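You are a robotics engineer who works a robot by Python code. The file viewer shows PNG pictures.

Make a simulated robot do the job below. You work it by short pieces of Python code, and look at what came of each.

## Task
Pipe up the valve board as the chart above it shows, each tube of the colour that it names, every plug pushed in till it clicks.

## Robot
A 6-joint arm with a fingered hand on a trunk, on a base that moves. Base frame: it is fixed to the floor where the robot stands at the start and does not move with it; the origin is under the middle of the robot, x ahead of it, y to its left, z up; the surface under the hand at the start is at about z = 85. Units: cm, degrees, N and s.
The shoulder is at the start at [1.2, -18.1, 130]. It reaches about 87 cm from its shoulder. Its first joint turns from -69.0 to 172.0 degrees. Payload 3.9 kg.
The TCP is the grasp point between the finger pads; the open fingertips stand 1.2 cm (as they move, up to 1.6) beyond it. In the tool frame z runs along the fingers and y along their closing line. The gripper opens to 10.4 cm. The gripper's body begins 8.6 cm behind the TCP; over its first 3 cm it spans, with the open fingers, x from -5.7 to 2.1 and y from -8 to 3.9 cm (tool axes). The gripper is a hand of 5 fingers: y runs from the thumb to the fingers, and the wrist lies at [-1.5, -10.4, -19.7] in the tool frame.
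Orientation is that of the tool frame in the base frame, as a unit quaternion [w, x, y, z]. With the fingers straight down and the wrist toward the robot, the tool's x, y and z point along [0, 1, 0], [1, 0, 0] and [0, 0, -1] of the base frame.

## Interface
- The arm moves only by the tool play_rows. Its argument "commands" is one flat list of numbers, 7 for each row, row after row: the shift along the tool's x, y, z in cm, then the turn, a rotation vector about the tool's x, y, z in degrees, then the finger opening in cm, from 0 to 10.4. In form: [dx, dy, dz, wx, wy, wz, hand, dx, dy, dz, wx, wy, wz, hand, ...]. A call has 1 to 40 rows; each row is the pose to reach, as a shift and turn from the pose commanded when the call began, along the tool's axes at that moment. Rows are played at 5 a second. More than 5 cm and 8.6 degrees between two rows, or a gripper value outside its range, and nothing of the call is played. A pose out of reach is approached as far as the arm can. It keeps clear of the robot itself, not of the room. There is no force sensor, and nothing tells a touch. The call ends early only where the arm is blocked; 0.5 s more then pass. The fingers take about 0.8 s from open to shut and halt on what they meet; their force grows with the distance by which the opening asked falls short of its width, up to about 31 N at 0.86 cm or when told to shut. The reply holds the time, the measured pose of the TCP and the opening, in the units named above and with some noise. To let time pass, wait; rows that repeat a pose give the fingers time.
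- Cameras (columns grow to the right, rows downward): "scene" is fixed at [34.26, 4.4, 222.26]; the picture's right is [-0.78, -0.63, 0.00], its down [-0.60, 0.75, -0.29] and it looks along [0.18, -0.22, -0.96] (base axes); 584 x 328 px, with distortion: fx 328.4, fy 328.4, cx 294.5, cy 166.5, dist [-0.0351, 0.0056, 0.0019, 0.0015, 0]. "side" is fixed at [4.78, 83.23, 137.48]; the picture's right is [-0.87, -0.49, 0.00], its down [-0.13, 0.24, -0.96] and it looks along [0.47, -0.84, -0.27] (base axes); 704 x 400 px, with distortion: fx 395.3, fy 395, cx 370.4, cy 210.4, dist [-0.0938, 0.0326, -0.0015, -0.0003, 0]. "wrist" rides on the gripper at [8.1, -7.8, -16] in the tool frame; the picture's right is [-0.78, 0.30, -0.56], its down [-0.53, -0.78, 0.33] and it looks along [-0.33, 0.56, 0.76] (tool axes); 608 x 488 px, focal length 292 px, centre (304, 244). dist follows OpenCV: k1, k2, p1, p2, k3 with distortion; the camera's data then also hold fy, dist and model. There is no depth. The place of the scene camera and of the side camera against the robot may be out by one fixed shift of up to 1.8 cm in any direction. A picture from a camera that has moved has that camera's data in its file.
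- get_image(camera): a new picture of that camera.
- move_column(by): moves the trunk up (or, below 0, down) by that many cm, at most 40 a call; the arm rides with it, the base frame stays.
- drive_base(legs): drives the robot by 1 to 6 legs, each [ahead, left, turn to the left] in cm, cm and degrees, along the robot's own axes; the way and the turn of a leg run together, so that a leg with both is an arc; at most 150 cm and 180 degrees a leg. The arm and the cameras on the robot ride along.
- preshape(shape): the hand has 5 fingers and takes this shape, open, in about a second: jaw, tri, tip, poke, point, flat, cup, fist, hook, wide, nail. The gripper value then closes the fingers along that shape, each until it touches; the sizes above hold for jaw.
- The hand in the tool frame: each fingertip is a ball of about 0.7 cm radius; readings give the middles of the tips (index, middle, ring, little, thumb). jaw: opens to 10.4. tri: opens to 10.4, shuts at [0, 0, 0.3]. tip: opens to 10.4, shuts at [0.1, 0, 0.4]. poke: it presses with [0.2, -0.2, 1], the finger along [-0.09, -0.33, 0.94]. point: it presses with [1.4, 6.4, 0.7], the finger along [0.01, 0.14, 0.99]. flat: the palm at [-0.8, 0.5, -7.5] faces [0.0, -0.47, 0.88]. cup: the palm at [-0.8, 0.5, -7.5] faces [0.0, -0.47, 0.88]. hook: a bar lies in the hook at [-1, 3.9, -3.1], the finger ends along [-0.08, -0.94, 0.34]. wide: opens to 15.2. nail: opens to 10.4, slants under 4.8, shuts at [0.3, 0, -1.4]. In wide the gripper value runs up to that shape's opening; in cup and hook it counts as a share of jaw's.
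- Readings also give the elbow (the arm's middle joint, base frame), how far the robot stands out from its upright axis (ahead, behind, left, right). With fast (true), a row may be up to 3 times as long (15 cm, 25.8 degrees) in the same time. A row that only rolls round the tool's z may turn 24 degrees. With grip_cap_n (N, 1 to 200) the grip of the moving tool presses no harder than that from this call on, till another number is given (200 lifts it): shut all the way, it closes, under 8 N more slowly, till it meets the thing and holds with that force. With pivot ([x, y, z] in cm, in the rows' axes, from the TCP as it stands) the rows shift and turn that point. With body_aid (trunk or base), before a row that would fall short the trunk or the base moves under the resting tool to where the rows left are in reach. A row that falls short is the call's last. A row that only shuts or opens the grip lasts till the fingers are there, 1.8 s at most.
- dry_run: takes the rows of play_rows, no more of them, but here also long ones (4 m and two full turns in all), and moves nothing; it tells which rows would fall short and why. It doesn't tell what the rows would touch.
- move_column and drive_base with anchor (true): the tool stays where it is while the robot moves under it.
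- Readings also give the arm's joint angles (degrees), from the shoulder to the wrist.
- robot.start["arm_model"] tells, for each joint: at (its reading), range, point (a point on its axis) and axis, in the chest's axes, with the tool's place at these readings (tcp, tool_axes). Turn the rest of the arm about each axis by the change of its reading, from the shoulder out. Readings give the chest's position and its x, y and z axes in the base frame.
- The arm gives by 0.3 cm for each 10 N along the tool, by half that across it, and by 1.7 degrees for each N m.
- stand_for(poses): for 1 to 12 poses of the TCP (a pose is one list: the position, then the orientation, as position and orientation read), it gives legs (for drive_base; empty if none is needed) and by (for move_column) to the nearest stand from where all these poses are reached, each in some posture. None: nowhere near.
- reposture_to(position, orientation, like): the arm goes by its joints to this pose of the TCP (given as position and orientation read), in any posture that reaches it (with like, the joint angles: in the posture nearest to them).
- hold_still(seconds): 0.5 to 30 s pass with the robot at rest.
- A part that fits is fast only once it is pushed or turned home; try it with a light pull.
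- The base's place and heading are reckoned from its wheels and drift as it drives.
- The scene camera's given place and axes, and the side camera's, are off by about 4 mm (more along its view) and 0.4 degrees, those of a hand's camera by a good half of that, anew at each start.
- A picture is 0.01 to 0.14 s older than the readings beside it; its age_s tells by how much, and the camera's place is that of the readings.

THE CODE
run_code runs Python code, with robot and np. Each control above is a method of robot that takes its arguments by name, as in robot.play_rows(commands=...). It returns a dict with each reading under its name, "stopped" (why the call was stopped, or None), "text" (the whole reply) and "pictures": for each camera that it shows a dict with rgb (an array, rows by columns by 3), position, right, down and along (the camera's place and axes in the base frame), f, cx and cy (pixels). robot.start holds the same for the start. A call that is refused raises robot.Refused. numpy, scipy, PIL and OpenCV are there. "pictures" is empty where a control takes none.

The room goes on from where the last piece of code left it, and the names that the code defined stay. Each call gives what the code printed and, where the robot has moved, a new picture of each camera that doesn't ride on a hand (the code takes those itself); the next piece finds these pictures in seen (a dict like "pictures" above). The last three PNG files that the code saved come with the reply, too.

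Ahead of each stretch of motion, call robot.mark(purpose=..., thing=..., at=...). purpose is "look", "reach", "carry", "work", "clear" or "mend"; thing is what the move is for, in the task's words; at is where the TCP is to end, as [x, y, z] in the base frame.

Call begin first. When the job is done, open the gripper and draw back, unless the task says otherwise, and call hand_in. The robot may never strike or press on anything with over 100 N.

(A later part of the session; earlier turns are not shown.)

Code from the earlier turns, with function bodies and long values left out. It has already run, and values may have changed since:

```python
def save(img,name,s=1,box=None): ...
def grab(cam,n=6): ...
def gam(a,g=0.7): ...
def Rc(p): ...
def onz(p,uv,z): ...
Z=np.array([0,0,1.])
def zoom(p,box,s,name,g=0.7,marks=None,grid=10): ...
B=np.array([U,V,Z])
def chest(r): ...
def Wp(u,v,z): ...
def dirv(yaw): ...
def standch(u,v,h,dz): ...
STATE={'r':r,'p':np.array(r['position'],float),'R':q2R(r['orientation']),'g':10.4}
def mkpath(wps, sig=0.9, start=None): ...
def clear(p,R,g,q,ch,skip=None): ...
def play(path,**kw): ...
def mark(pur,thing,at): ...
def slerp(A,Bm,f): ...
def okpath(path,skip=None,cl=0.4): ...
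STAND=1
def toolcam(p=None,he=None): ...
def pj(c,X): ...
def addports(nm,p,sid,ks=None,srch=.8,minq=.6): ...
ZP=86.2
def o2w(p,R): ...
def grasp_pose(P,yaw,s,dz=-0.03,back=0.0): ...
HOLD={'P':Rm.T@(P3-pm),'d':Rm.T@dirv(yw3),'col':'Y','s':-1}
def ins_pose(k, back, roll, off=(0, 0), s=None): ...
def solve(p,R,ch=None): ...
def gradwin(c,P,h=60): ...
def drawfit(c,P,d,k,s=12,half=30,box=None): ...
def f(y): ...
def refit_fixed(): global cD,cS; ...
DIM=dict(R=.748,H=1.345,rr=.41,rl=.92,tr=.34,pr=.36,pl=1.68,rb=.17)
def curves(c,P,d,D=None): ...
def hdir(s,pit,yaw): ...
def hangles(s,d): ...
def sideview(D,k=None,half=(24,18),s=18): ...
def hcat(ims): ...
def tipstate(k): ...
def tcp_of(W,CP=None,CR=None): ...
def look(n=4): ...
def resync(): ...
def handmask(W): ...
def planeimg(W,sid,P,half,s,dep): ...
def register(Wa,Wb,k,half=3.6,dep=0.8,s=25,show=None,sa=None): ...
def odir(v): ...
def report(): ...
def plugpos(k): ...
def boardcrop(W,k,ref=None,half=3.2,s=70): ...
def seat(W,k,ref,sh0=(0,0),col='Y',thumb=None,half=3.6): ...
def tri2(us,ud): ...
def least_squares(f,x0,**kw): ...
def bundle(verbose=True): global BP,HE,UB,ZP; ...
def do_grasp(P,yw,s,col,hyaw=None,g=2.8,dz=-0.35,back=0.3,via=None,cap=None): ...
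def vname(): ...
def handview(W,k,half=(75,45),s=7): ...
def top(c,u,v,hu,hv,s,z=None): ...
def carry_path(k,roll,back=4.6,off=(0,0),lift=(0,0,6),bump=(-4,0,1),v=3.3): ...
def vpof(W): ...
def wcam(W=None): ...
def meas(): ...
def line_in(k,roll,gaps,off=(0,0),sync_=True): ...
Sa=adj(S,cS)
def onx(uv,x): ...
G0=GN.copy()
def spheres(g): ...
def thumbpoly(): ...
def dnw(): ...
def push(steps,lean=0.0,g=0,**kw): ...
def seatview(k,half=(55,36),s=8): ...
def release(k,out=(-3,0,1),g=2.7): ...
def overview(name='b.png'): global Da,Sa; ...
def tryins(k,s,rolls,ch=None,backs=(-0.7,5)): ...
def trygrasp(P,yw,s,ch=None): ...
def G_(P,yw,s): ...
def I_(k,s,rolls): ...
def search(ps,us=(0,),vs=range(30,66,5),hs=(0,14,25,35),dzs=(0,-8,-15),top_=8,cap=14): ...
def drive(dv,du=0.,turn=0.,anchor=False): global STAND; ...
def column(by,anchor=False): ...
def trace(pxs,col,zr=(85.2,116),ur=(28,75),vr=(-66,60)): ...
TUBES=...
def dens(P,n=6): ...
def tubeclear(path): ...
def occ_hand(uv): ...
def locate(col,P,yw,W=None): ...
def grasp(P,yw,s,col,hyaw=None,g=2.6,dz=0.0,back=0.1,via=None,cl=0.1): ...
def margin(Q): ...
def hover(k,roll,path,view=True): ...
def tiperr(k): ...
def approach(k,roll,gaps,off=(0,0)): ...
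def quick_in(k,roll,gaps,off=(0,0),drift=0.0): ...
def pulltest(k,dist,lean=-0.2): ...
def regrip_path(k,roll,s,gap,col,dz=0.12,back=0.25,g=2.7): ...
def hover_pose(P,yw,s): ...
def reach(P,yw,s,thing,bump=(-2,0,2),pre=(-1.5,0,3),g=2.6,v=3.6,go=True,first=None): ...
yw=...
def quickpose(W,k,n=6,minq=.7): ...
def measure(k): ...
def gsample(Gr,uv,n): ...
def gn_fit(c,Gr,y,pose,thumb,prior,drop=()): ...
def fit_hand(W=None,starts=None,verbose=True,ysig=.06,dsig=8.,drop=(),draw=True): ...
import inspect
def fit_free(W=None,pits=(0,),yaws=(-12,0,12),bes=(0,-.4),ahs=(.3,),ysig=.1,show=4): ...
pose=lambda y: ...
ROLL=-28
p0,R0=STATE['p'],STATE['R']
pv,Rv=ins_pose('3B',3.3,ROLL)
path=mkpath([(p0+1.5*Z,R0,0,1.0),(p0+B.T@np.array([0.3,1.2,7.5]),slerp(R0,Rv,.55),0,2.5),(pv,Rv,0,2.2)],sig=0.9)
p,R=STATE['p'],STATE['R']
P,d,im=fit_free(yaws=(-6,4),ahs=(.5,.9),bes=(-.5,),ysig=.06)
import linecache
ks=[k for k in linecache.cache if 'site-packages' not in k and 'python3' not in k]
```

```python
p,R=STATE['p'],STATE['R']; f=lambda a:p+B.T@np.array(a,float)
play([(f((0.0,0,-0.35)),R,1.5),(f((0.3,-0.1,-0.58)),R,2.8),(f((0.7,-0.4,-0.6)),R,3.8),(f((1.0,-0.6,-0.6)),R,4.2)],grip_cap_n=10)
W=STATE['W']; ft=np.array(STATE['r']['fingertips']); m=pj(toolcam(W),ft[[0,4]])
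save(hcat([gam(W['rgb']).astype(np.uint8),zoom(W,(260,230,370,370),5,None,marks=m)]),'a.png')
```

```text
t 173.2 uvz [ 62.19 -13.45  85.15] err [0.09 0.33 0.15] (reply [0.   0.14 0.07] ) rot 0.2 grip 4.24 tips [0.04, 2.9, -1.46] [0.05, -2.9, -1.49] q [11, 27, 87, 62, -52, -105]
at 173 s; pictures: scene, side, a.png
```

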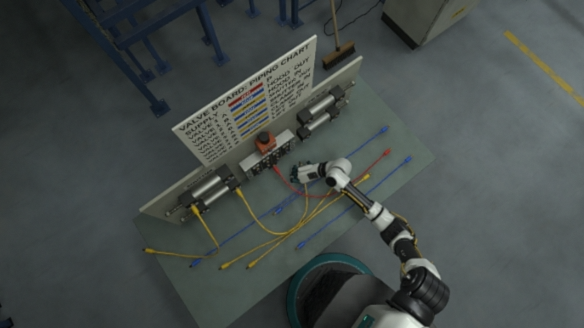

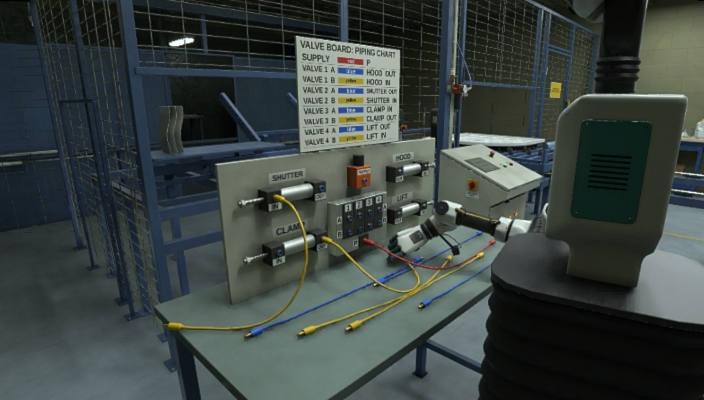

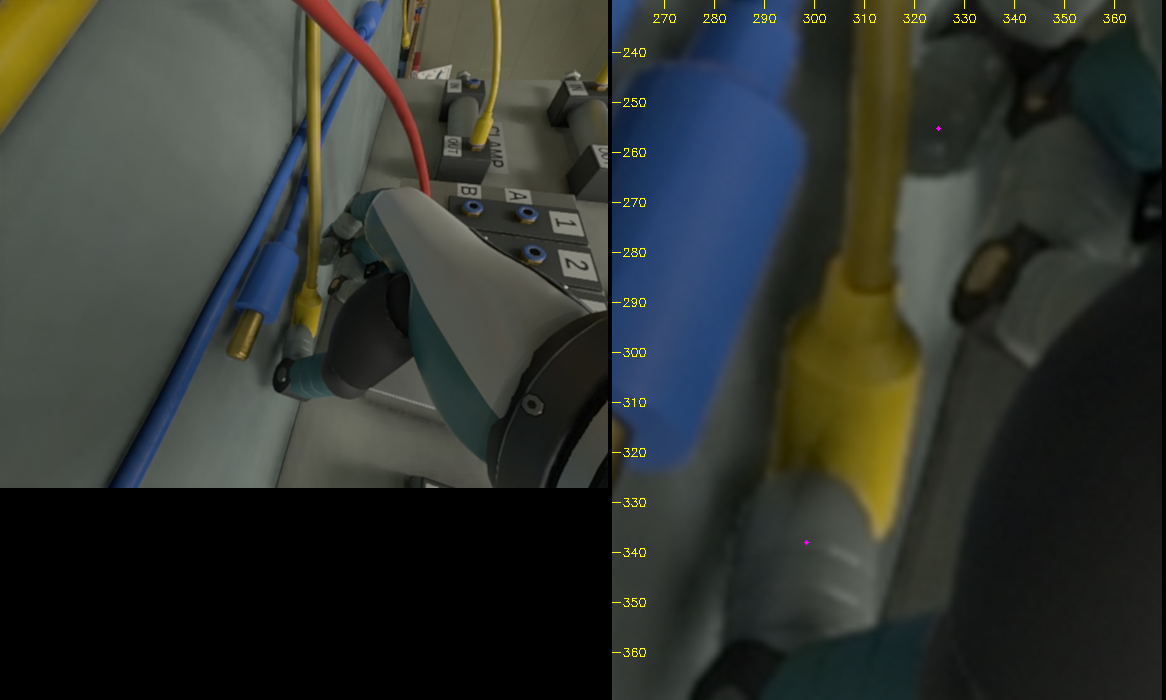

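```python
def fit_near(W,P0,yw0s,zsig=.05,psig=3,show=3):
    # plug lying on the table close to the fingers: world-frame fit in the wrist picture
    c=wcam(W); tc=toolcam(W); R=Rc(c).T@Rc(tc); p=c['position']-R@tc['position']; thumb=thumbpoly(); out=[]
    Gr=gradwin(tc,R.T@(P0-p),80)
    def wp(y): 
        d=dirv(y[4]*20)*np.cos(np.radians(y[3]*20))+Z*np.sin(np.radians(y[3]*20)); return B.T@y[:3],d
    def pose(y): P,d=wp(y); return R.T@(P-p),R.T@d
    for yw0 in yw0s:
      for a in (-.5,0,.5):
        prior=lambda y:np.array([(y[2]-ZP)/zsig,y[3]*20/psig,(y[4]*20-yw0)/15])
        out.append(gn_fit(tc,Gr,np.r_[B@(P0+a*dirv(yw0)),0,yw0/20],pose,thumb,prior,()))
    out.sort(key=lambda a:a[0])
    for o in out[:show]: print(' %.1f'%o[0],o[1][:3],o[1][3:]*20)
    y=out[0][1]; P,d=pose(y); return B.T@y[:3],y[4]*20,drawfit(tc,P,d,out[0][2],8,42)
cw=wcam(W); Pr=onz(cw,(307.5,297),ZP); Pr=np.array(Pr).ravel(); print(B@Pr)
P,yw,im=fit_near(W,Pr+1.37*dirv(-25),(-35,-20,-10),zsig=.15); save(im,'a.png')
pm,Rm=o2w(*meas()); print('tips',B@(pm+Rm@ft[0]),B@(pm+Rm@ft[4]))
```

```text
[ 61.82 -13.2   85.82]
 -65.6 [ 61.57 -14.39  86.13] [ -4.45 -21.23]
 -65.6 [ 61.57 -14.4   86.13] [ -4.43 -21.23]
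 -65.1 [ 61.58 -14.41  86.13] [ -4.31 -21.86]
tips [ 61.58 -10.07  86.11] [ 61.54 -15.87  86.14]
at 173 s; pictures: a.png
```

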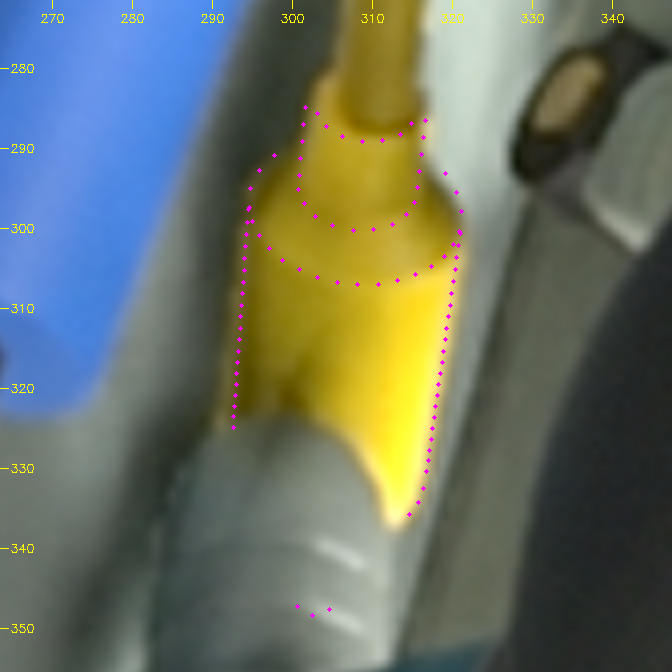

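```python
resync(); pg,Rg=grasp_pose(P,-6,-1,0.0,0.25); pg[2]=85.45; print(B@pg)
p0,R0=STATE['p'],STATE['R']
play([(p0+(pg-p0)*.5+.1*Z,slerp(R0,Rg,.5),3.5),(pg,Rg,2.7),(pg,Rg,2.1),(pg,Rg,0)],grip_cap_n=10)
HOLD.update(P=G0+.3*hdir(-1,0,0),d=hdir(-1,0,0))
P_,d_,im=fit_free(yaws=(-8,2),ahs=(0,.6),bes=(0,-.3),ysig=.06); save(hcat([gam(STATE['W']['rgb']).astype(np.uint8),im]),'a.png')
```

```text
[ 62.06 -14.92  85.45]
t 176.2 uvz [ 62.07 -15.08  85.44] err [ 0.01 -0.16 -0.01] (reply [ 0.04 -0.17 -0.01] ) rot 0.2 grip 1.19 tips [0.23, 1.23, -1.45] [0.28, -1.41, -1.55] q [9, 27, 90, 57, -49, -97] 
 -44.4 [-0.14 -0.08 -1.15] [10.36  1.16] below -0.14 ahead 0.50
 -44.1 [ 0.02 -0.13 -1.41] [ 10.69 -11.52] below -0.15 ahead 0.20
 -43.0 [-0.11 -0.14 -1.19] [10.83 -7.34] below -0.15 ahead 0.46
 -41.6 [ 0.23 -0.12 -1.73] [9.15 6.42] below -0.15 ahead -0.18
at 177 s; pictures: scene, side, a.png
```

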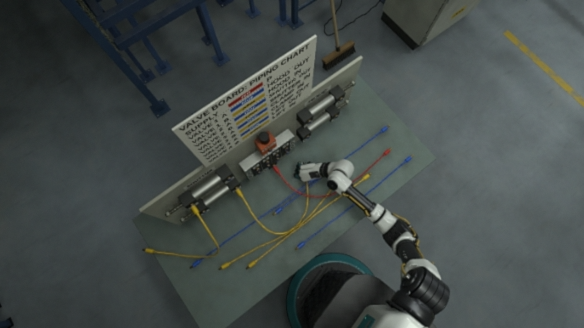

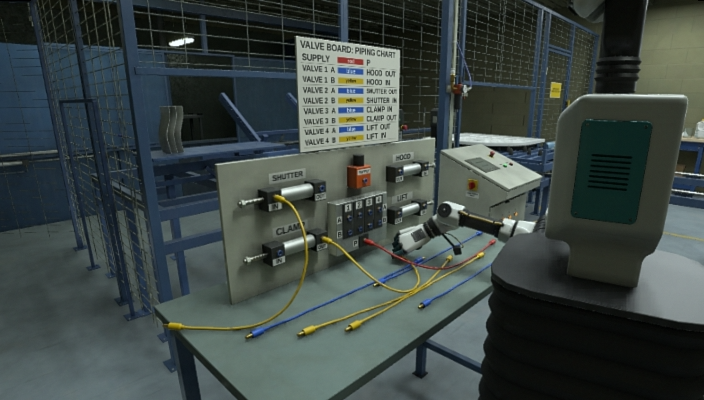

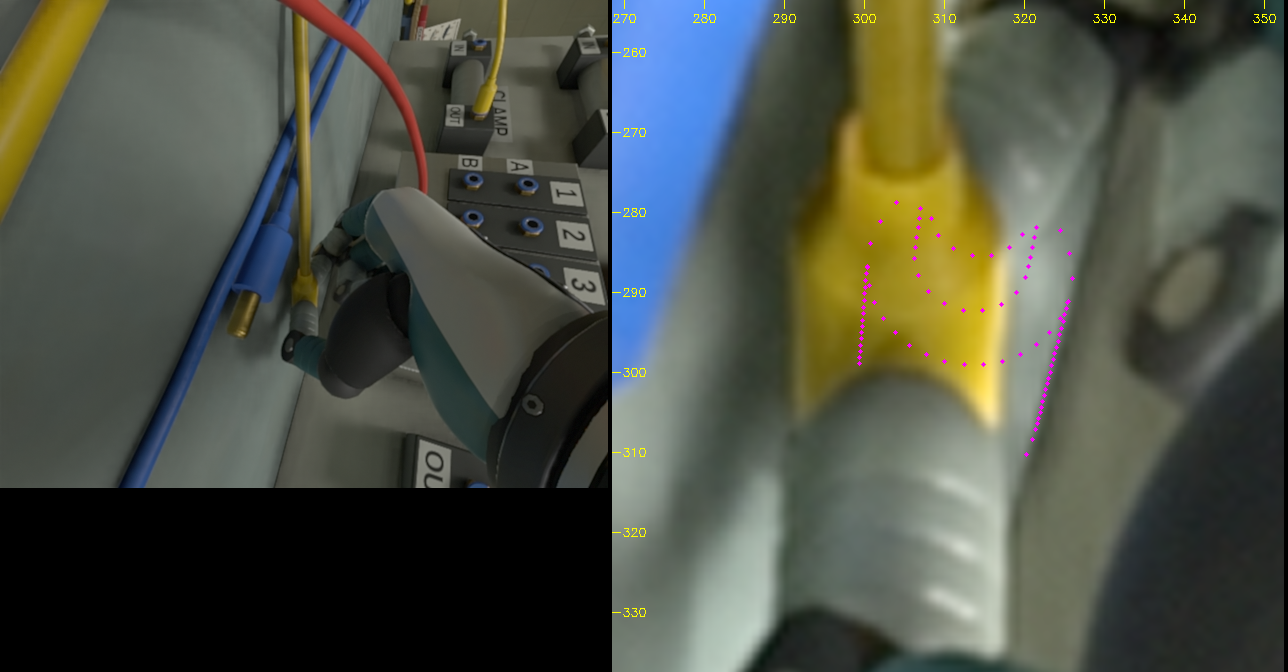

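```python
P_,d_,im=fit_free(yaws=(-8,2),ahs=(0,.6),bes=(.45,),ysig=.06); save(im,'a.png')
pm,Rm=o2w(*meas()); print(B@(pm+Rm@P_))
```

```text
-59.0 [ 0.36 -0.18 -0.95] [ 6.91 -9.23] below 0.40 ahead 0.39
 -58.2 [ 0.37 -0.18 -0.98] [ 6.6  -7.98] below 0.39 ahead 0.36
 -58.1 [ 0.27 -0.22 -0.84] [  5.9 -11.7] below 0.40 ahead 0.53
 -47.4 [-0.12 -0.11 -0.45] [3.25 1.48] below 0.38 ahead 1.05
[ 61.62 -14.69  85.83]
at 177 s; pictures: a.png
```

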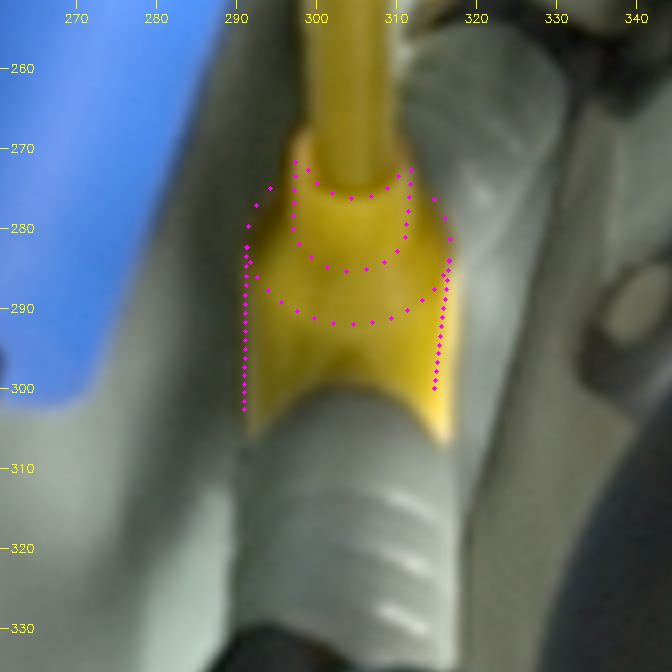

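```python
HOLD.update(P=P_,d=d_)
p,R=STATE['p']-0.15*Z,STATE['R']
play([(p,R,0)],grip_cap_n=28)
P_,d_,im=fit_free(yaws=(-6,2),pits=(4,),ahs=(.2,.6),bes=(.35,),ysig=.06); save(im,'a.png')
```

```text
t 177.5 uvz [ 61.96 -15.16  85.4 ] err [-0.1  -0.23  0.1 ] (reply [-0.03 -0.16  0.05] ) rot 0.2 grip 1.02 tips [0.23, 1.23, -1.45] [0.23, -1.39, -1.52] q [9, 27, 90, 57, -48, -97] 
 -55.4 [ 0.25 -0.18 -0.83] [ 1.95 -6.34] below 0.44 ahead 0.49
 -55.2 [ 0.19 -0.18 -0.76] [ 1.34 -7.6 ] below 0.45 ahead 0.58
 -55.0 [ 0.3  -0.14 -0.87] [ 3.02 -3.41] below 0.45 ahead 0.43
 -44.1 [-0.16 -0.13 -0.38] [ 1.56 -0.15] below 0.44 ahead 1.09
at 178 s; pictures: scene, side, a.png
```

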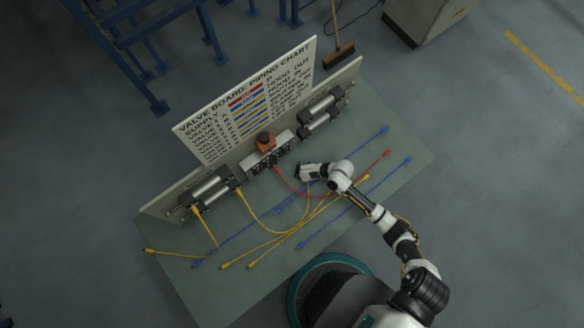

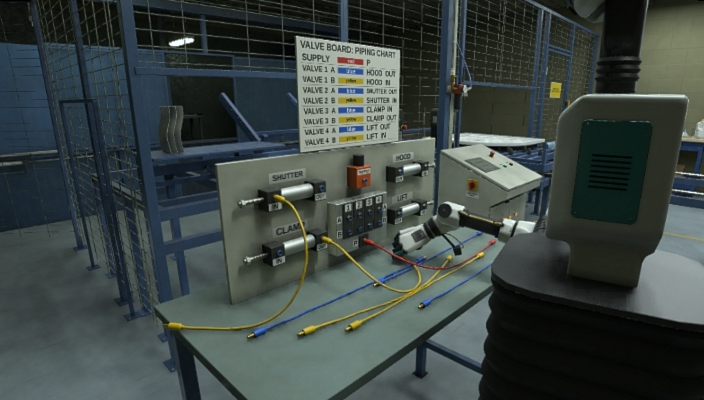

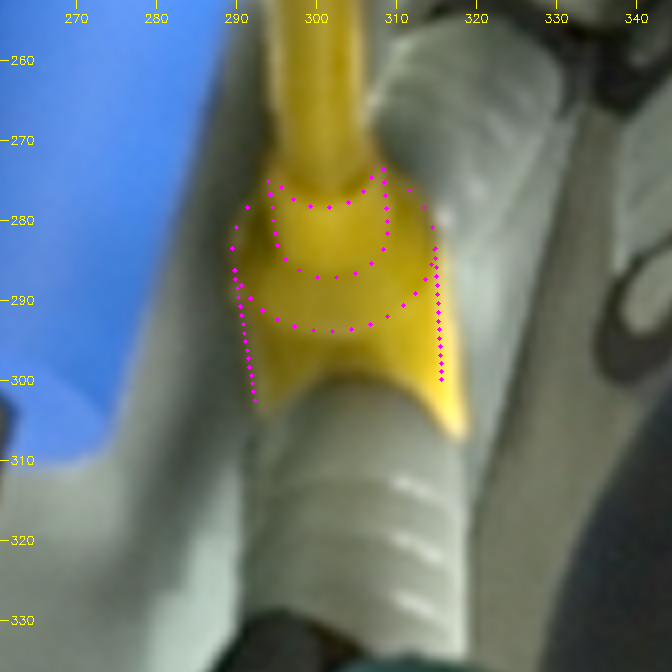

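```python
HOLD.update(P=np.array([0.27,-0.14,-0.85]),d=hdir(-1,-2,-4)); print(DIM)
ROLL=-35
resync(); p0,R0=STATE['p'],STATE['R']; pv,Rv=ins_pose('3B',3.0,ROLL)
path=mkpath([(p0+1.5*Z,R0,0,1.0),(p0+B.T@np.array([0.0,1.8,8.0]),slerp(R0,Rv,.55),0,2.8),(pv,Rv,0,2.4)],sig=0.9)
tubeclear(path)
def measure2(k,bes=(.4,),yaws=(-8,0),pits=(0,-10),ahs=(.5,)):
    W=STATE['W']; quickpose(W,k); P_,d_,im=fit_free(W,pits=pits,yaws=yaws,bes=bes,ahs=ahs,ysig=.06); HOLD.update(P=P_,d=d_); tipstate(k)
    save(hcat([gam(W['rgb']).astype(np.uint8),im[60:620,60:620]]),'a.png')
if okpath(path,'3B'):
    mark('carry','yellow tube plug to valve 3 B',pv); play(path,grip_cap_n=28); measure2('3B')
```

```text
{'R': 0.748, 'H': 1.345, 'rr': 0.41, 'rl': 0.92, 'tr': 0.34, 'pr': 0.36, 'pl': 1.68, 'rb': 0.17}
tubes {'R': (2.2, 'cam', 0)}
rows 11 ikerr 0.01 margin 24 maxdq 9 clear (1.8, 'tip', 'table', 0) q [28, 3, 95, 7, -88, -106]
t 180.2 uvz [63.5  -7.61 96.36] err [ 0.11 -0.2  -0.18] (reply [ 0.13 -0.16 -0.17] ) rot 0.2 grip 0.83 tips [0.31, 1.16, -1.32] [0.17, -1.32, -1.53] q [28, 2, 95, 6, -89, -106] 
W28 4B(-0.16,-0.01 q0.92 n319) 4A(-0.16,0.01 q0.94 n497) CLI(0.05,-0.03 q0.87 n72)
  VP [ 0.11 -0.04  0.14  0.   -0.01 -0.02] rms 0.5
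 -69.5 [ 0.17 -0.18 -0.71] [-9.21 -4.26] below 0.52 ahead 0.50
 -69.5 [ 0.12 -0.2  -0.68] [-10.18  -5.81] below 0.52 ahead 0.56
 -69.4 [ 0.18 -0.17 -0.71] [-8.7  -3.81] below 0.52 ahead 0.49
 -61.6 [ 0.01 -0.22 -0.58] [-10.84  -9.15] below 0.54 ahead 0.70
tip rel port (in,left,up) [-0.94  0.12  0.1 ] gap face-mouth 2.63 dir yaw 3.9 pitch 5.9
at 180 s; pictures: scene, side, a.png
```

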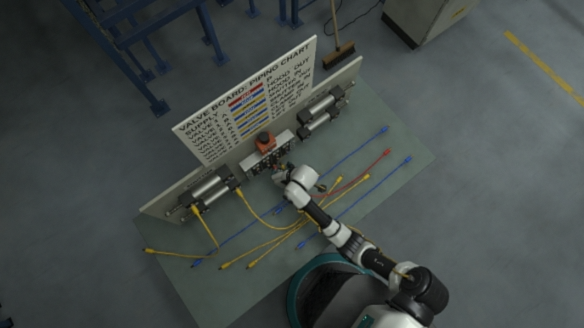

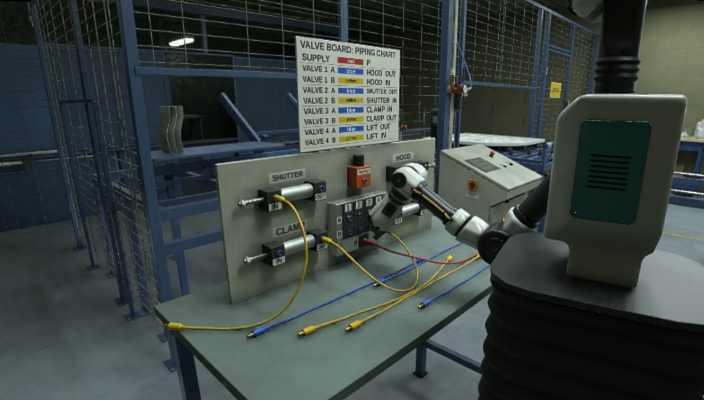

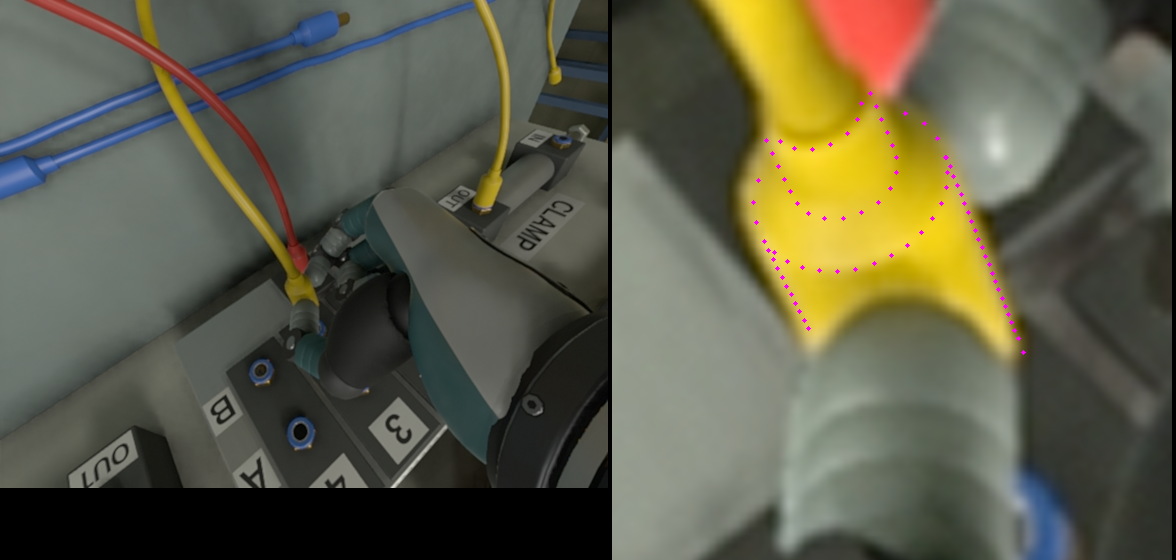

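```python
src=inspect.getsource(fit_hand).replace("ah=(HOLD['P']-mid)@HOLD['d']","ah=(HOLD['P']-mid)@HOLD['d']; be=(HOLD['P']-mid)@np.array([-s*HOLD['d'][2],0,s*HOLD['d'][0]])").replace("((P-mid)@dn-.1)/.25","((P-mid)@dn-be)/.3").replace("P=mid+ah*d+.1*np","P=mid+ah*d+be*np")
import linecache
def defsrc(src,nm):
    linecache.cache[nm]=(len(src),None,src.splitlines(True),nm); exec(compile(src,nm,'exec'),globals())
defsrc(src,'fit_hand2')
def after(k):
    W=STATE['W']; quickpose(W,k); im=fit_hand(starts=[(0,0),(-4,0),(0,5),(0,-5)],dsig=6); tipstate(k); print('tilt',STATE['r']['chest axes'][2])
    save(hcat([gam(W['rgb']).astype(np.uint8),im[60:620,60:620],sideview(grab('side',3),k,(14,14),18)]),'a.png')
print(STATE['r']['chest axes'][2])
mark('work','yellow plug into valve 3 B',ins_pose('3B',0,ROLL)[0])
if quick_in('3B',ROLL,[2.2,1.85,1.45,1.05,0.8]): after('3B')
```

```text
[0.01, -0.0024, 0.9999]
rows 5 ikerr 0.00 margin 22 maxdq 6 clear (1.0, 'ldip', '2A', 4) q [35, 3, 85, 6, -91, -102]
  fit -70.4 [ 0.17 -0.19 -0.71] pitch -9.2 yaw -4.5 | below tips 0.52 ahead 0.50
turn 7.1, took 0.9 s
t 182.1 uvz [65.16 -7.29 96.5 ] err [-0.21  0.13  0.02] (reply [-0.08  0.2   0.02] ) rot 0.1 grip 0.01 tips [0.48, 0.31, -1.43] [0.25, -0.57, -1.49] q [35, 2, 85, 5, -92, -102] 
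W29 4B(0.07,-0.09 q0.94 n322) 4A(0.07,-0.04 q0.91 n557) CLI(0.46,-0.12 q0.86 n85)
  VP [-0.02  0.11  0.06  0.06  0.01 -0.05] rms 0.4
  fit -38.8 [ 0.24 -0.09 -1.25] pitch -20.7 yaw 3.0 |  fit -35.3 [ 0.32 -0.05 -1.26] pitch -9.8 yaw 10.8 | below tips 0.13 ahead 0.21
  POOR FIT
tip rel port (in,left,up) [0.81 0.05 0.02] gap face-mouth 0.89 dir yaw -0.1 pitch -0.0
tilt [0.0103, -0.0022, 0.9999]
at 182 s; pictures: scene, side, a.png
```

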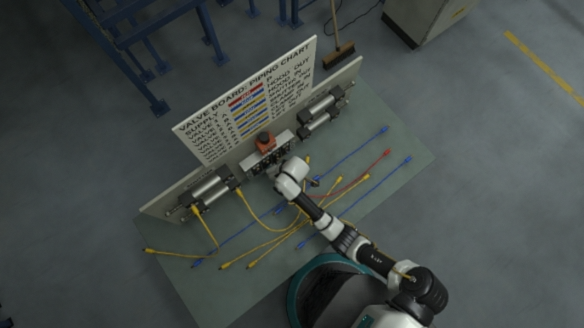

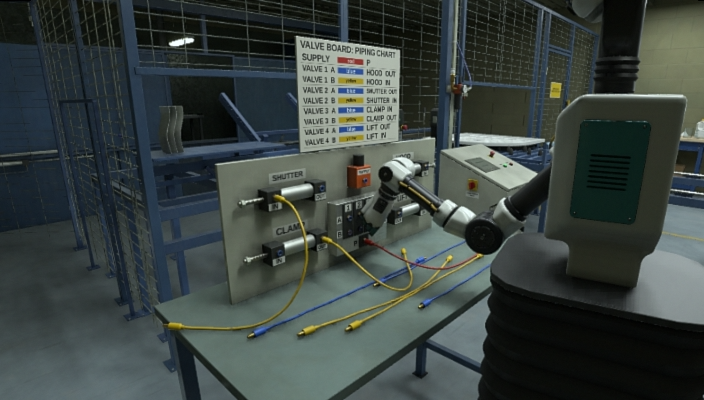

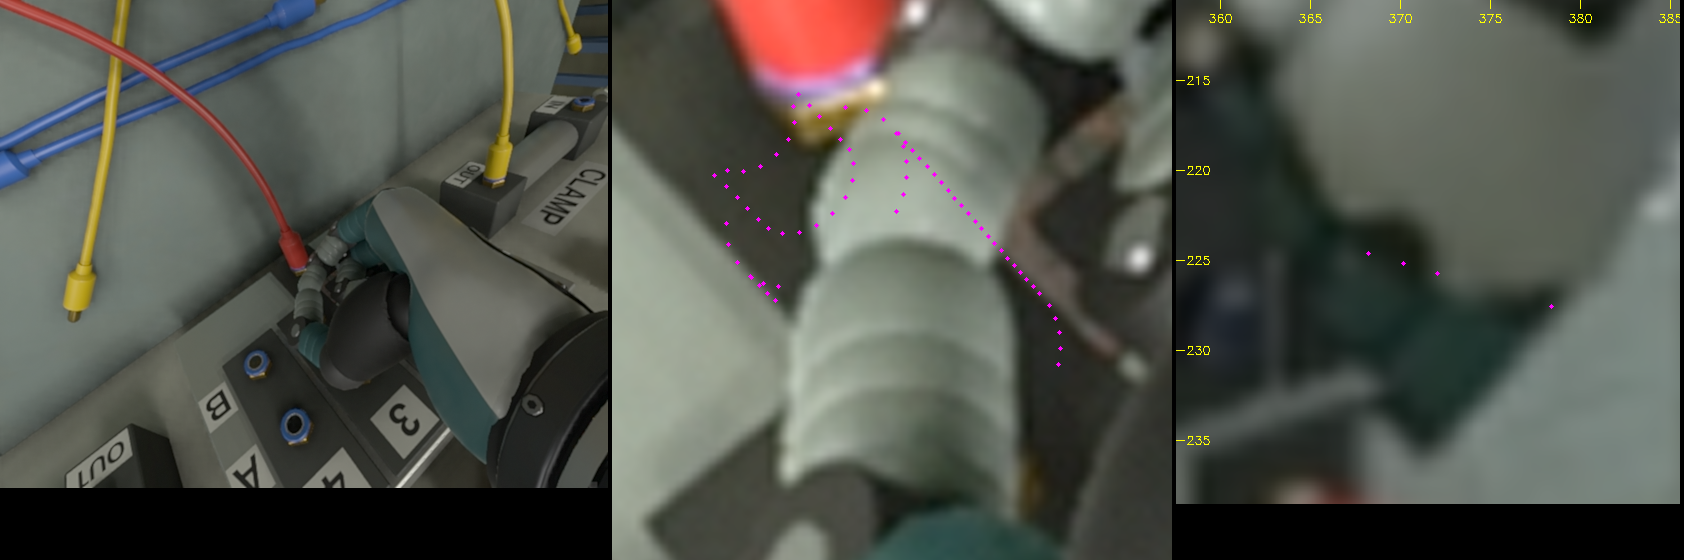

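```python
overview(); save(top(Sa,55,-15,20,40,18),'b.png')
W=STATE['W']; cw=wcam(W); P0=np.array(onz(cw,(79,295),ZP)).ravel(); P1=np.array(onz(cw,(72,320),ZP)).ravel(); dv=B@(P1-P0); yw=np.degrees(np.arctan2(dv[1],dv[0])); print(B@P0,yw)
P,yw,im=locate('Y',P0,yw); save(im,'a.png')
for s in (1,-1): trygrasp(P,yw,s)
tryins('3B',1,(-30,-15,0,15,30,45))
for dv_,h in ((0,14),(10,14),(20,14),(-10,14),(0,30),(0,0),(20,0),(-10,35)):
    ch=standch(0,6.8+dv_,h,0); print(dv_,h,end=''); trygrasp(P,yw,1,ch); tryins('3B',1,(-20,10),ch)
```

```text
[ 63.39 -18.92  85.82] -48.45988155174316
plug [ 62.99 -18.6   85.82] yaw -46.0 off 0.76 rms 0.16
  grasp [ 62.99 -18.6   85.82] -46.04721816358281 1 -9 5 (-2.2, 'cam', 'valve') [57, 2, 6, -39, -86, 168]
  grasp [ 62.99 -18.6   85.82] -46.04721816358281 -1 23 26 (1.4, 'tip', 'table') [10, 14, 84, -2, -38, -41]
  3B 1 -30 [11, 9] (0.3, 'cam', 'sh') [29, -13, 60, -83, -86, 116]
  3B 1 -15 [13, 9] (0.8, 'tip', '2B') [28, -13, 69, -69, -87, 111]
  3B 1 0 [15, 11] (0.7, 'cam', 'sup') [28, -11, 78, -53, -90, 109]
  3B 1 15 [19, 15] (-0.7, 'cam', 'sup') [28, -7, 86, -35, -95, 109]
  3B 1 30 [21, 15] (-0.4, 'cam', 'sup') [27, -1, 93, -15, -99, 114]
  3B 1 45 [21, 15] (1.0, 'tip', '3A') [25, 7, 98, 7, -100, 123]
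0 14  grasp [ 62.99 -18.6   85.82] -46.04721816358281 1 -9 5 (-2.2, 'cam', 'valve') [57, 3, 7, -38, -86, 167]
  3B 1 -20 [14, 10] (0.8, 'tip', '2B') [28, -11, 67, -73, -87, 113]
  3B 1 10 [19, 15] (-0.7, 'cam', 'sup') [28, -7, 84, -40, -94, 109]
10 14  grasp [ 62.99 -18.6   85.82] -46.04721816358281 1 -9 6 (-2.2, 'cam', 'valve') [56, 12, 7, -36, -80, 161]
  3B 1 -20 [23, 18] (0.8, 'tip', '2B') [24, 0, 75, -61, -85, 107]
  3B 1 10 [26, 19] (-0.7, 'cam', 'sup') [24, 8, 90, -25, -95, 107]
20 14  grasp [ 62.99 -18.6   85.82] -46.04721816358281 1 -9 -2 (-2.2, 'cam', 'valve') [62, 20, 2, -37, -66, 158]
  3B 1 -20 [25, 29] (0.8, 'tip', '2B') [20, 14, 79, -48, -82, 106]
  3B 1 10 [29, 22] (-0.7, 'cam', 'sup') [20, 24, 91, -9, -93, 109]
-10 14  grasp [ 62.99 -18.6   85.82] -46.04721816358281 1 -9 -9 (-2.2, 'cam', 'valve') [65, -5, 2, -38, -86, 172]
  3B 1 -20 [4, 2] (0.8, 'tip', '2B') [35, -20, 51, -79, -91, 123]
  3B 1 10 [8, 4] (-0.7, 'cam', 'sup') [33, -19, 73, -51, -92, 116]
0 30  grasp [ 62.99 -18.6   85.82] -46.04721816358281 1 10 1 (-2.2, 'cam', 'valve') [34, 19, 44, -23, -103, 161]
  3B 1 -20 [20, 16] (0.8, 'tip', '2B') [19, 5, 81, -59, -99, 113]
  3B 1 10 [14, 8] (-0.7, 'cam', 'sup') [17, 15, 99, -23, -106, 120]
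0 0  grasp [ 62.99 -18.6   85.82] -46.04721816358281 1 -9 -9 (-2.2, 'cam', 'valve') [71, -9, 2, -45, -72, 172]
  3B 1 -20 [3, -9] (0.8, 'tip', '2B') [34, -23, 52, -82, -80, 117]
  3B 1 10 [5, 1] (-0.7, 'cam', 'sup') [34, -21, 70, -49, -84, 107]
20 0  grasp [ 62.99 -18.6   85.82] -46.04721816358281 1 -9 -9 (-2.2, 'cam', 'valve') [48, 8, 27, -38, -77, 147]
  3B 1 -20 [14, 20] (0.8, 'tip', '2B') [30, -2, 65, -61, -72, 104]
  3B 1 10 [21, 27] (-0.7, 'cam', 'sup') [34, 4, 76, -24, -84, 97]
-10 35  grasp [ 62.99 -18.6   85.82] -46.04721816358281 1 4 -9 (-2.2, 'cam', 'valve') [36, 14, 43, -24, -108, 168]
  3B 1 -20 [16, 12] (0.8, 'tip', '2B') [25, -1, 73, -65, -103, 118]
  3B 1 10 [12, 7] (-0.7, 'cam', 'sup') [22, 6, 93, -33, -108, 123]
at 182 s; pictures: b.png, a.png
```

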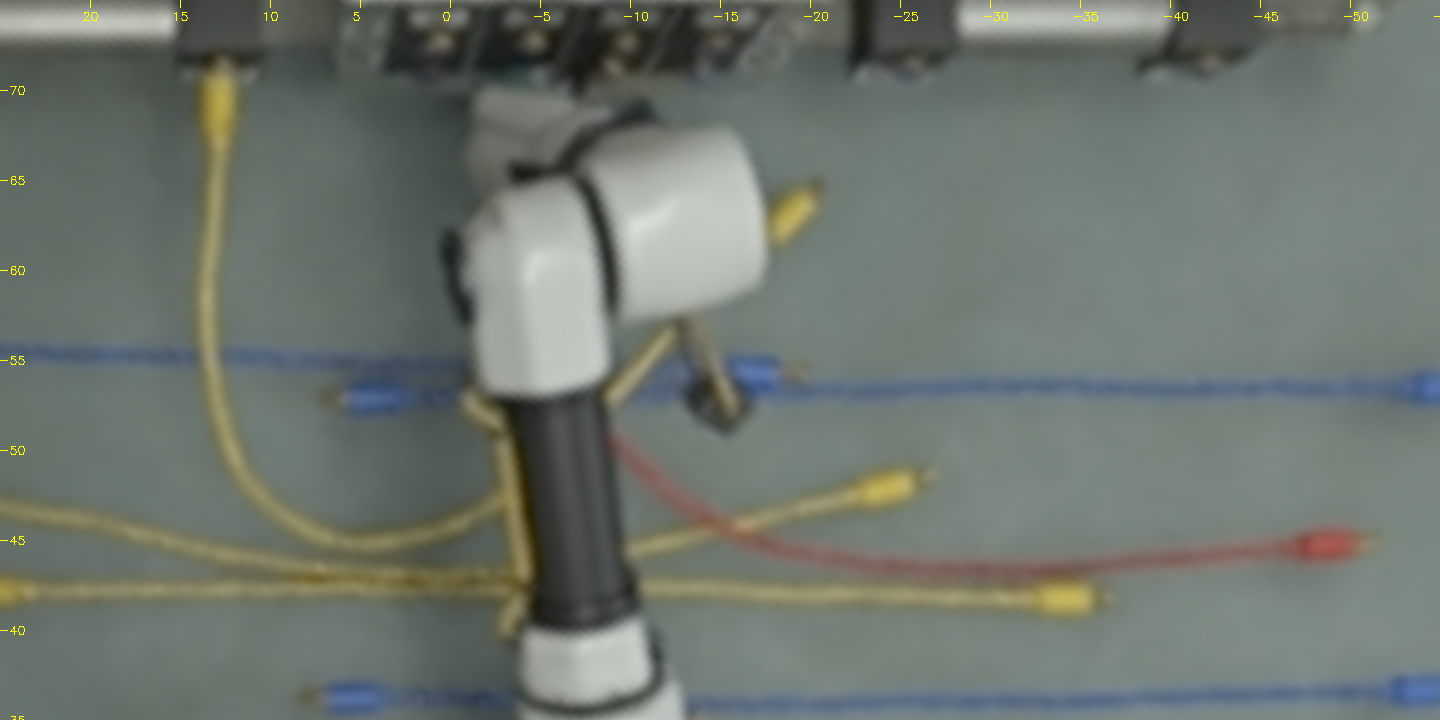

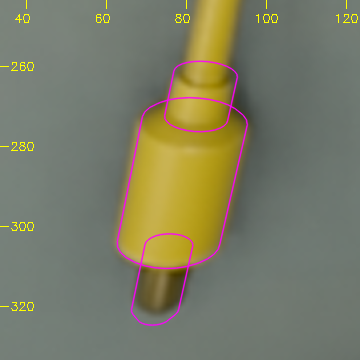

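```python
hv,Rg=hover_pose(P,yw,-1); hv=hv-1.0*Z; resync(); p0,R0=STATE['p'],STATE['R']
path=mkpath([(p0+B.T@np.array([-2,-2.0,-0.3]),slerp(R0,Rg,.12),1.6,2.5),(hv+B.T@np.array([-0.5,2,3.0]),slerp(R0,Rg,.8),2.6,3),(hv,Rg,2.6,2.2)],sig=0.9)
tubeclear(path+[grasp_pose(P,yw,-1,0.1,0.3)+(2.6,)])
if okpath(path):
    mark('mend','dropped yellow tube plug',hv); play(path,grip_cap_n=10); addports(vname(),STATE['W'],STAND); bundle(False)
    P,yw,im=locate('Y',P,yw); P2,yw2,im2=fit_near(STATE['W'],P,(yw,),zsig=.05,show=2); save(hcat([gam(STATE['W']['rgb']).astype(np.uint8),im,im2[60:620,60:620]]),'a.png')
```

```text
tubes {'R': (1.0, 'cam', 12)}
rows 12 ikerr 0.01 margin 23 maxdq 8 clear (1.2, 'ldip', '2A', 0) q [10, 16, 90, 0, -45, -41]
t 184.7 uvz [ 63.45 -19.92  88.51] err [ 0.18 -0.05 -0.  ] (reply [ 0.07 -0.07 -0.03] ) rot 0.4 grip 2.47 tips [0.23, 2.02, -1.31] [0.23, -2.0, -1.53] q [11, 15, 90, 0, -45, -42] 
W30 2B(0.03,0.03 q0.93 n534) 3B(0.04,0.03 q0.94 n460) 4B(0.05,0.03 q0.93 n409) 2A(0.03,0.04 q0.91 n677) 3A(0.04,0.04 q0.94 n581) 4A(0.05,0.04 q0.96 n505)
plug [ 63.1  -18.67  85.84] yaw -48.4 off 0.34 rms 0.12
 -76.5 [ 63.01 -18.67  85.86] [ -4.06 -45.61]
 -76.5 [ 63.01 -18.67  85.86] [ -4.08 -45.57]
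at 185 s; pictures: scene, side, a.png
```

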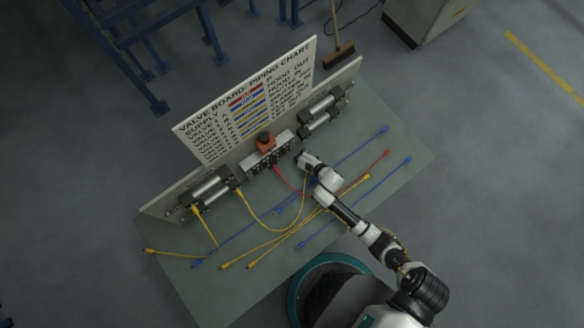

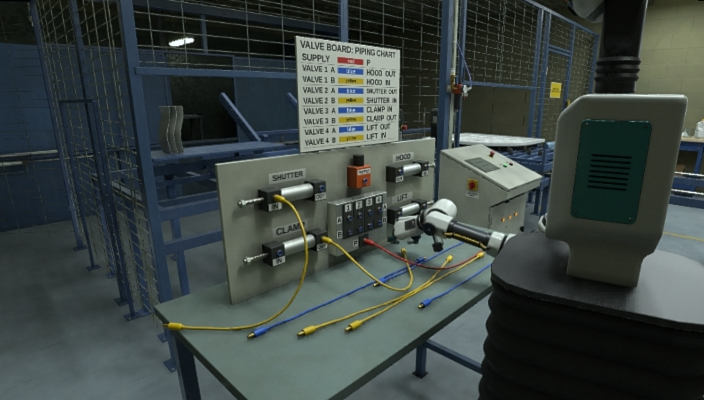

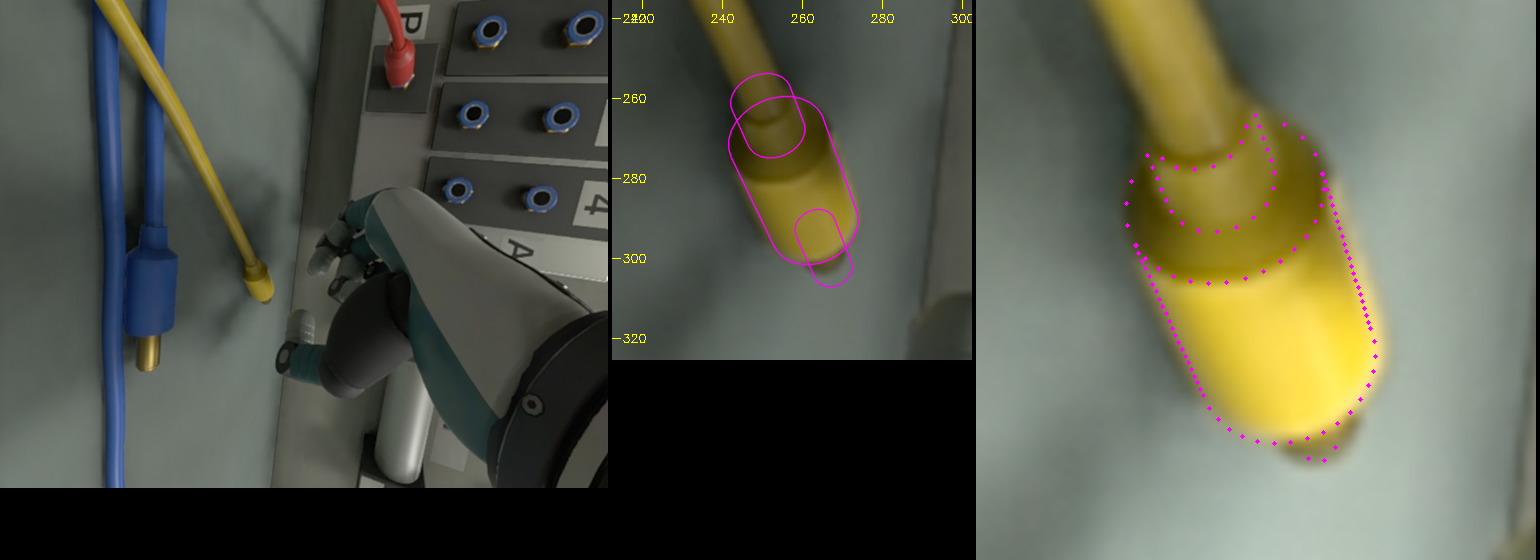

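```python
def grasp2(P,yw,s,col,back=0.3,dz=0.08,g=2.6,via=None,cap=12,cl=0.1):
    resync(); pg,Rg=grasp_pose(P,yw,s,dz,back); w=[(pg+((1.5*Z-0.6*dirv(yw) if s==1 else 1.4*Z) if via is None else via),Rg,g,2.0),(pg,Rg,g,0.9)]
    path=mkpath(w,sig=0.7)
    if not okpath(path,cl=cl): return None
    play(path+[(pg,Rg,2.1),(pg,Rg,0)],grip_cap_n=cap)
    pm,Rm=o2w(*meas()); ft=np.array(STATE['r']['fingertips']); mid=(ft[0]+ft[4])/2; d=hdir(s,0,0); dn=np.array([-s*d[2],0,s*d[0]]); Pt=Rm.T@(P-pm)
    ah=(Pt-mid)@d; be=(Pt-mid)@dn; print('expected ahead %.2f below %.2f side %.2f half-width %.2f'%(ah,be,Pt[1]-mid[1],(ft[0,1]-ft[4,1])/2))
    HOLD.update(P=mid+ah*d+be*dn,d=d,col=col,s=s,ah=ah)
    return fit_hand(starts=[(0,0),(0,4),(0,-4)])
Pg=(P2+Wp(62.99,-18.6,85.84))/2
im=grasp2(Pg,-46,-1,'Y'); Wref=STATE['W']; save(hcat([gam(Wref['rgb']).astype(np.uint8),im]),'a.png')
```

```text
rows 6 ikerr 0.00 margin 23 maxdq 2 clear (1.5, 'tip', 'table', 5) q [10, 14, 84, -2, -38, -41]
t 187.5 uvz [ 63.03 -19.87  85.28] err [-0.1  -0.13  0.16] (reply [-0.01  0.05  0.12] ) rot 0.2 grip 1.05 tips [0.35, 1.2, -1.31] [0.29, -1.39, -1.52] q [10, 14, 85, -3, -39, -41] 
expected ahead 0.29 below 0.16 side 0.20 half-width 1.29
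  fit -65.6 [ 0.21 -0.1  -1.27] pitch 3.8 yaw -0.4 |  fit -65.6 [ 0.22 -0.09 -1.28] pitch 3.9 yaw -0.1 | below tips 0.01 ahead 0.18
at 187 s; pictures: scene, side, a.png
```

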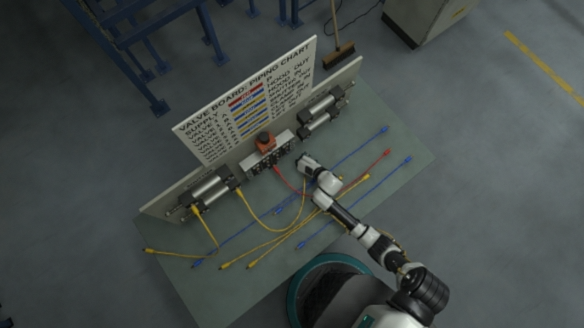

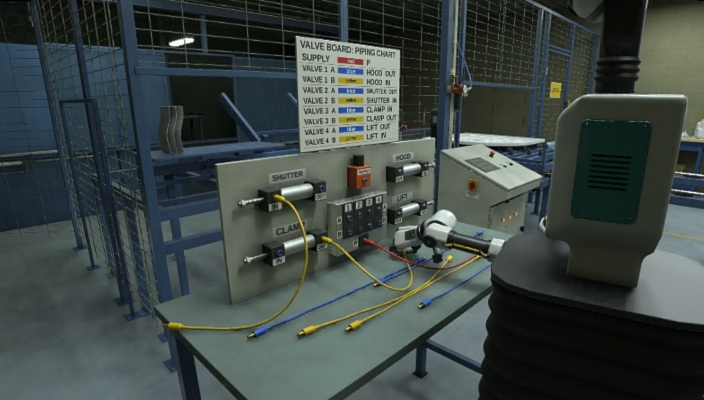

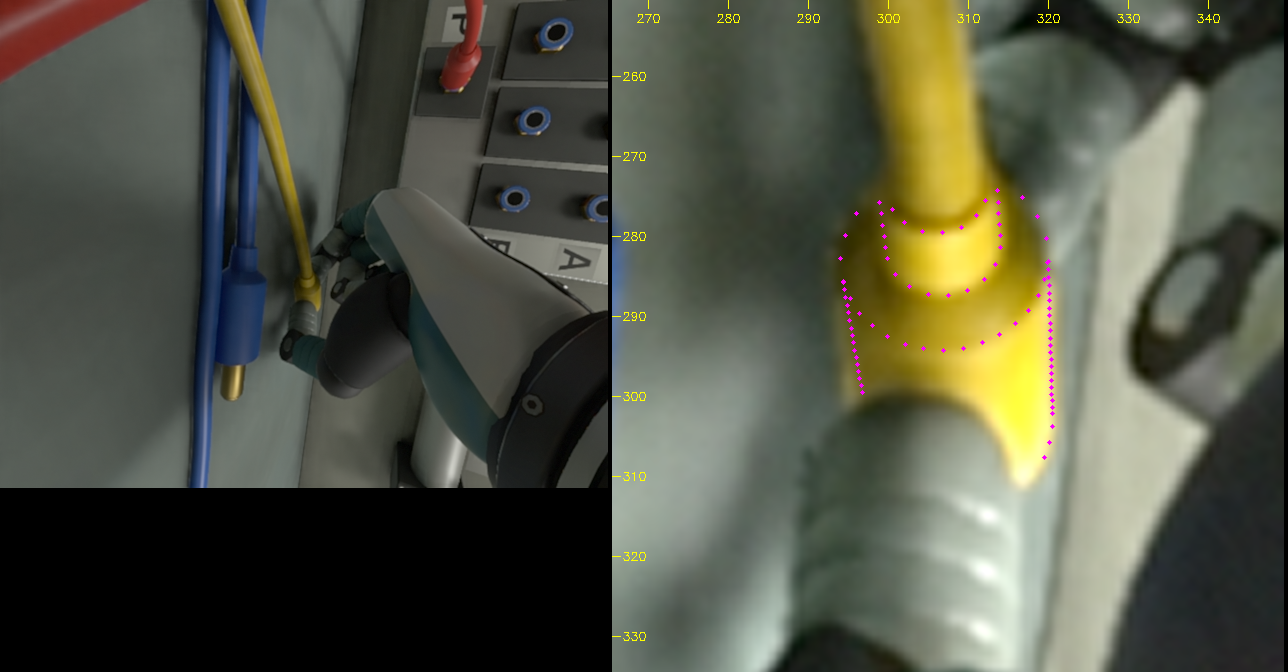

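```python
src=inspect.getsource(fit_hand).replace("drop=(),draw=True)","drop=(),draw=True,asig=.12)").replace("((P-mid)@d-ah)/.3","((P-mid)@d-ah)/asig")
defsrc(src,'fit_hand3')
def meas3(k,starts=((0,0),(-7,0),(-14,0),(-5,-5),(-5,5)),pic=True,asig=.12):
    W=STATE['W']; quickpose(W,k); im=fit_hand(starts=list(starts),dsig=6,draw=pic,asig=asig); tip=tipstate(k)
    if pic:
        if HOLD['s']==1: save(hcat([handview(W,k,(62,38),7),im[60:620,60:620]]),'a.png')
        else: save(hcat([gam(W['rgb']).astype(np.uint8),im[60:620,60:620]]),'a.png')
    return tip
ROLL=-30; sv=dict(HOLD); HOLD['d']=hdir(-1,-5,-3)
resync(); p0,R0=STATE['p'],STATE['R']; pv,Rv=ins_pose('3B',2.7,ROLL); pw,_=ins_pose('3B',4.6,ROLL); HOLD.update(sv)
path=mkpath([(p0+1.6*Z,R0,0,1.1),(p0+B.T@np.array([-1,3.5,8.0]),slerp(R0,Rv,.55),0,2.8),(pw,Rv,0,2.6),(pv,Rv,0,1.0)],sig=0.8)
tubeclear(path)
if okpath(path,'3B'):
    mark('carry','yellow tube plug to valve 3 B',pv); play(path,grip_cap_n=22); meas3('3B')
```

```text
tubes {'R': (1.2, 'cam', 0)}
rows 14 ikerr 0.01 margin 24 maxdq 9 clear (1.7, 'tip', 'table', 0) q [29, 6, 94, 13, -88, -101]
t 190.8 uvz [63.92 -7.42 96.02] err [ 0.05  0.19 -0.21] (reply [ 0.07  0.26 -0.14] ) rot 0.3 grip 0.91 tips [0.35, 1.2, -1.31] [0.29, -1.39, -1.52] q [29, 4, 94, 12, -88, -101] 
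W31 4B(-0.02,-0.01 q0.91 n342) 4A(-0.02,-0.02 q0.92 n538) CLI(-0.19,-0.02 q0.82 n70)
  VP [ 0.01 -0.02 -0.04 -0.03 -0.05  0.01] rms 0.2
  fit -75.7 [ 0.22 -0.17 -1.24] pitch -0.5 yaw 0.7 |  fit -75.6 [ 0.22 -0.18 -1.23] pitch -0.8 yaw 0.4 | below tips 0.05 ahead 0.19
tip rel port (in,left,up) [-0.99  0.18 -0.46] gap face-mouth 2.69 dir yaw 0.9 pitch -5.5
at 191 s; pictures: scene, side, a.png
```

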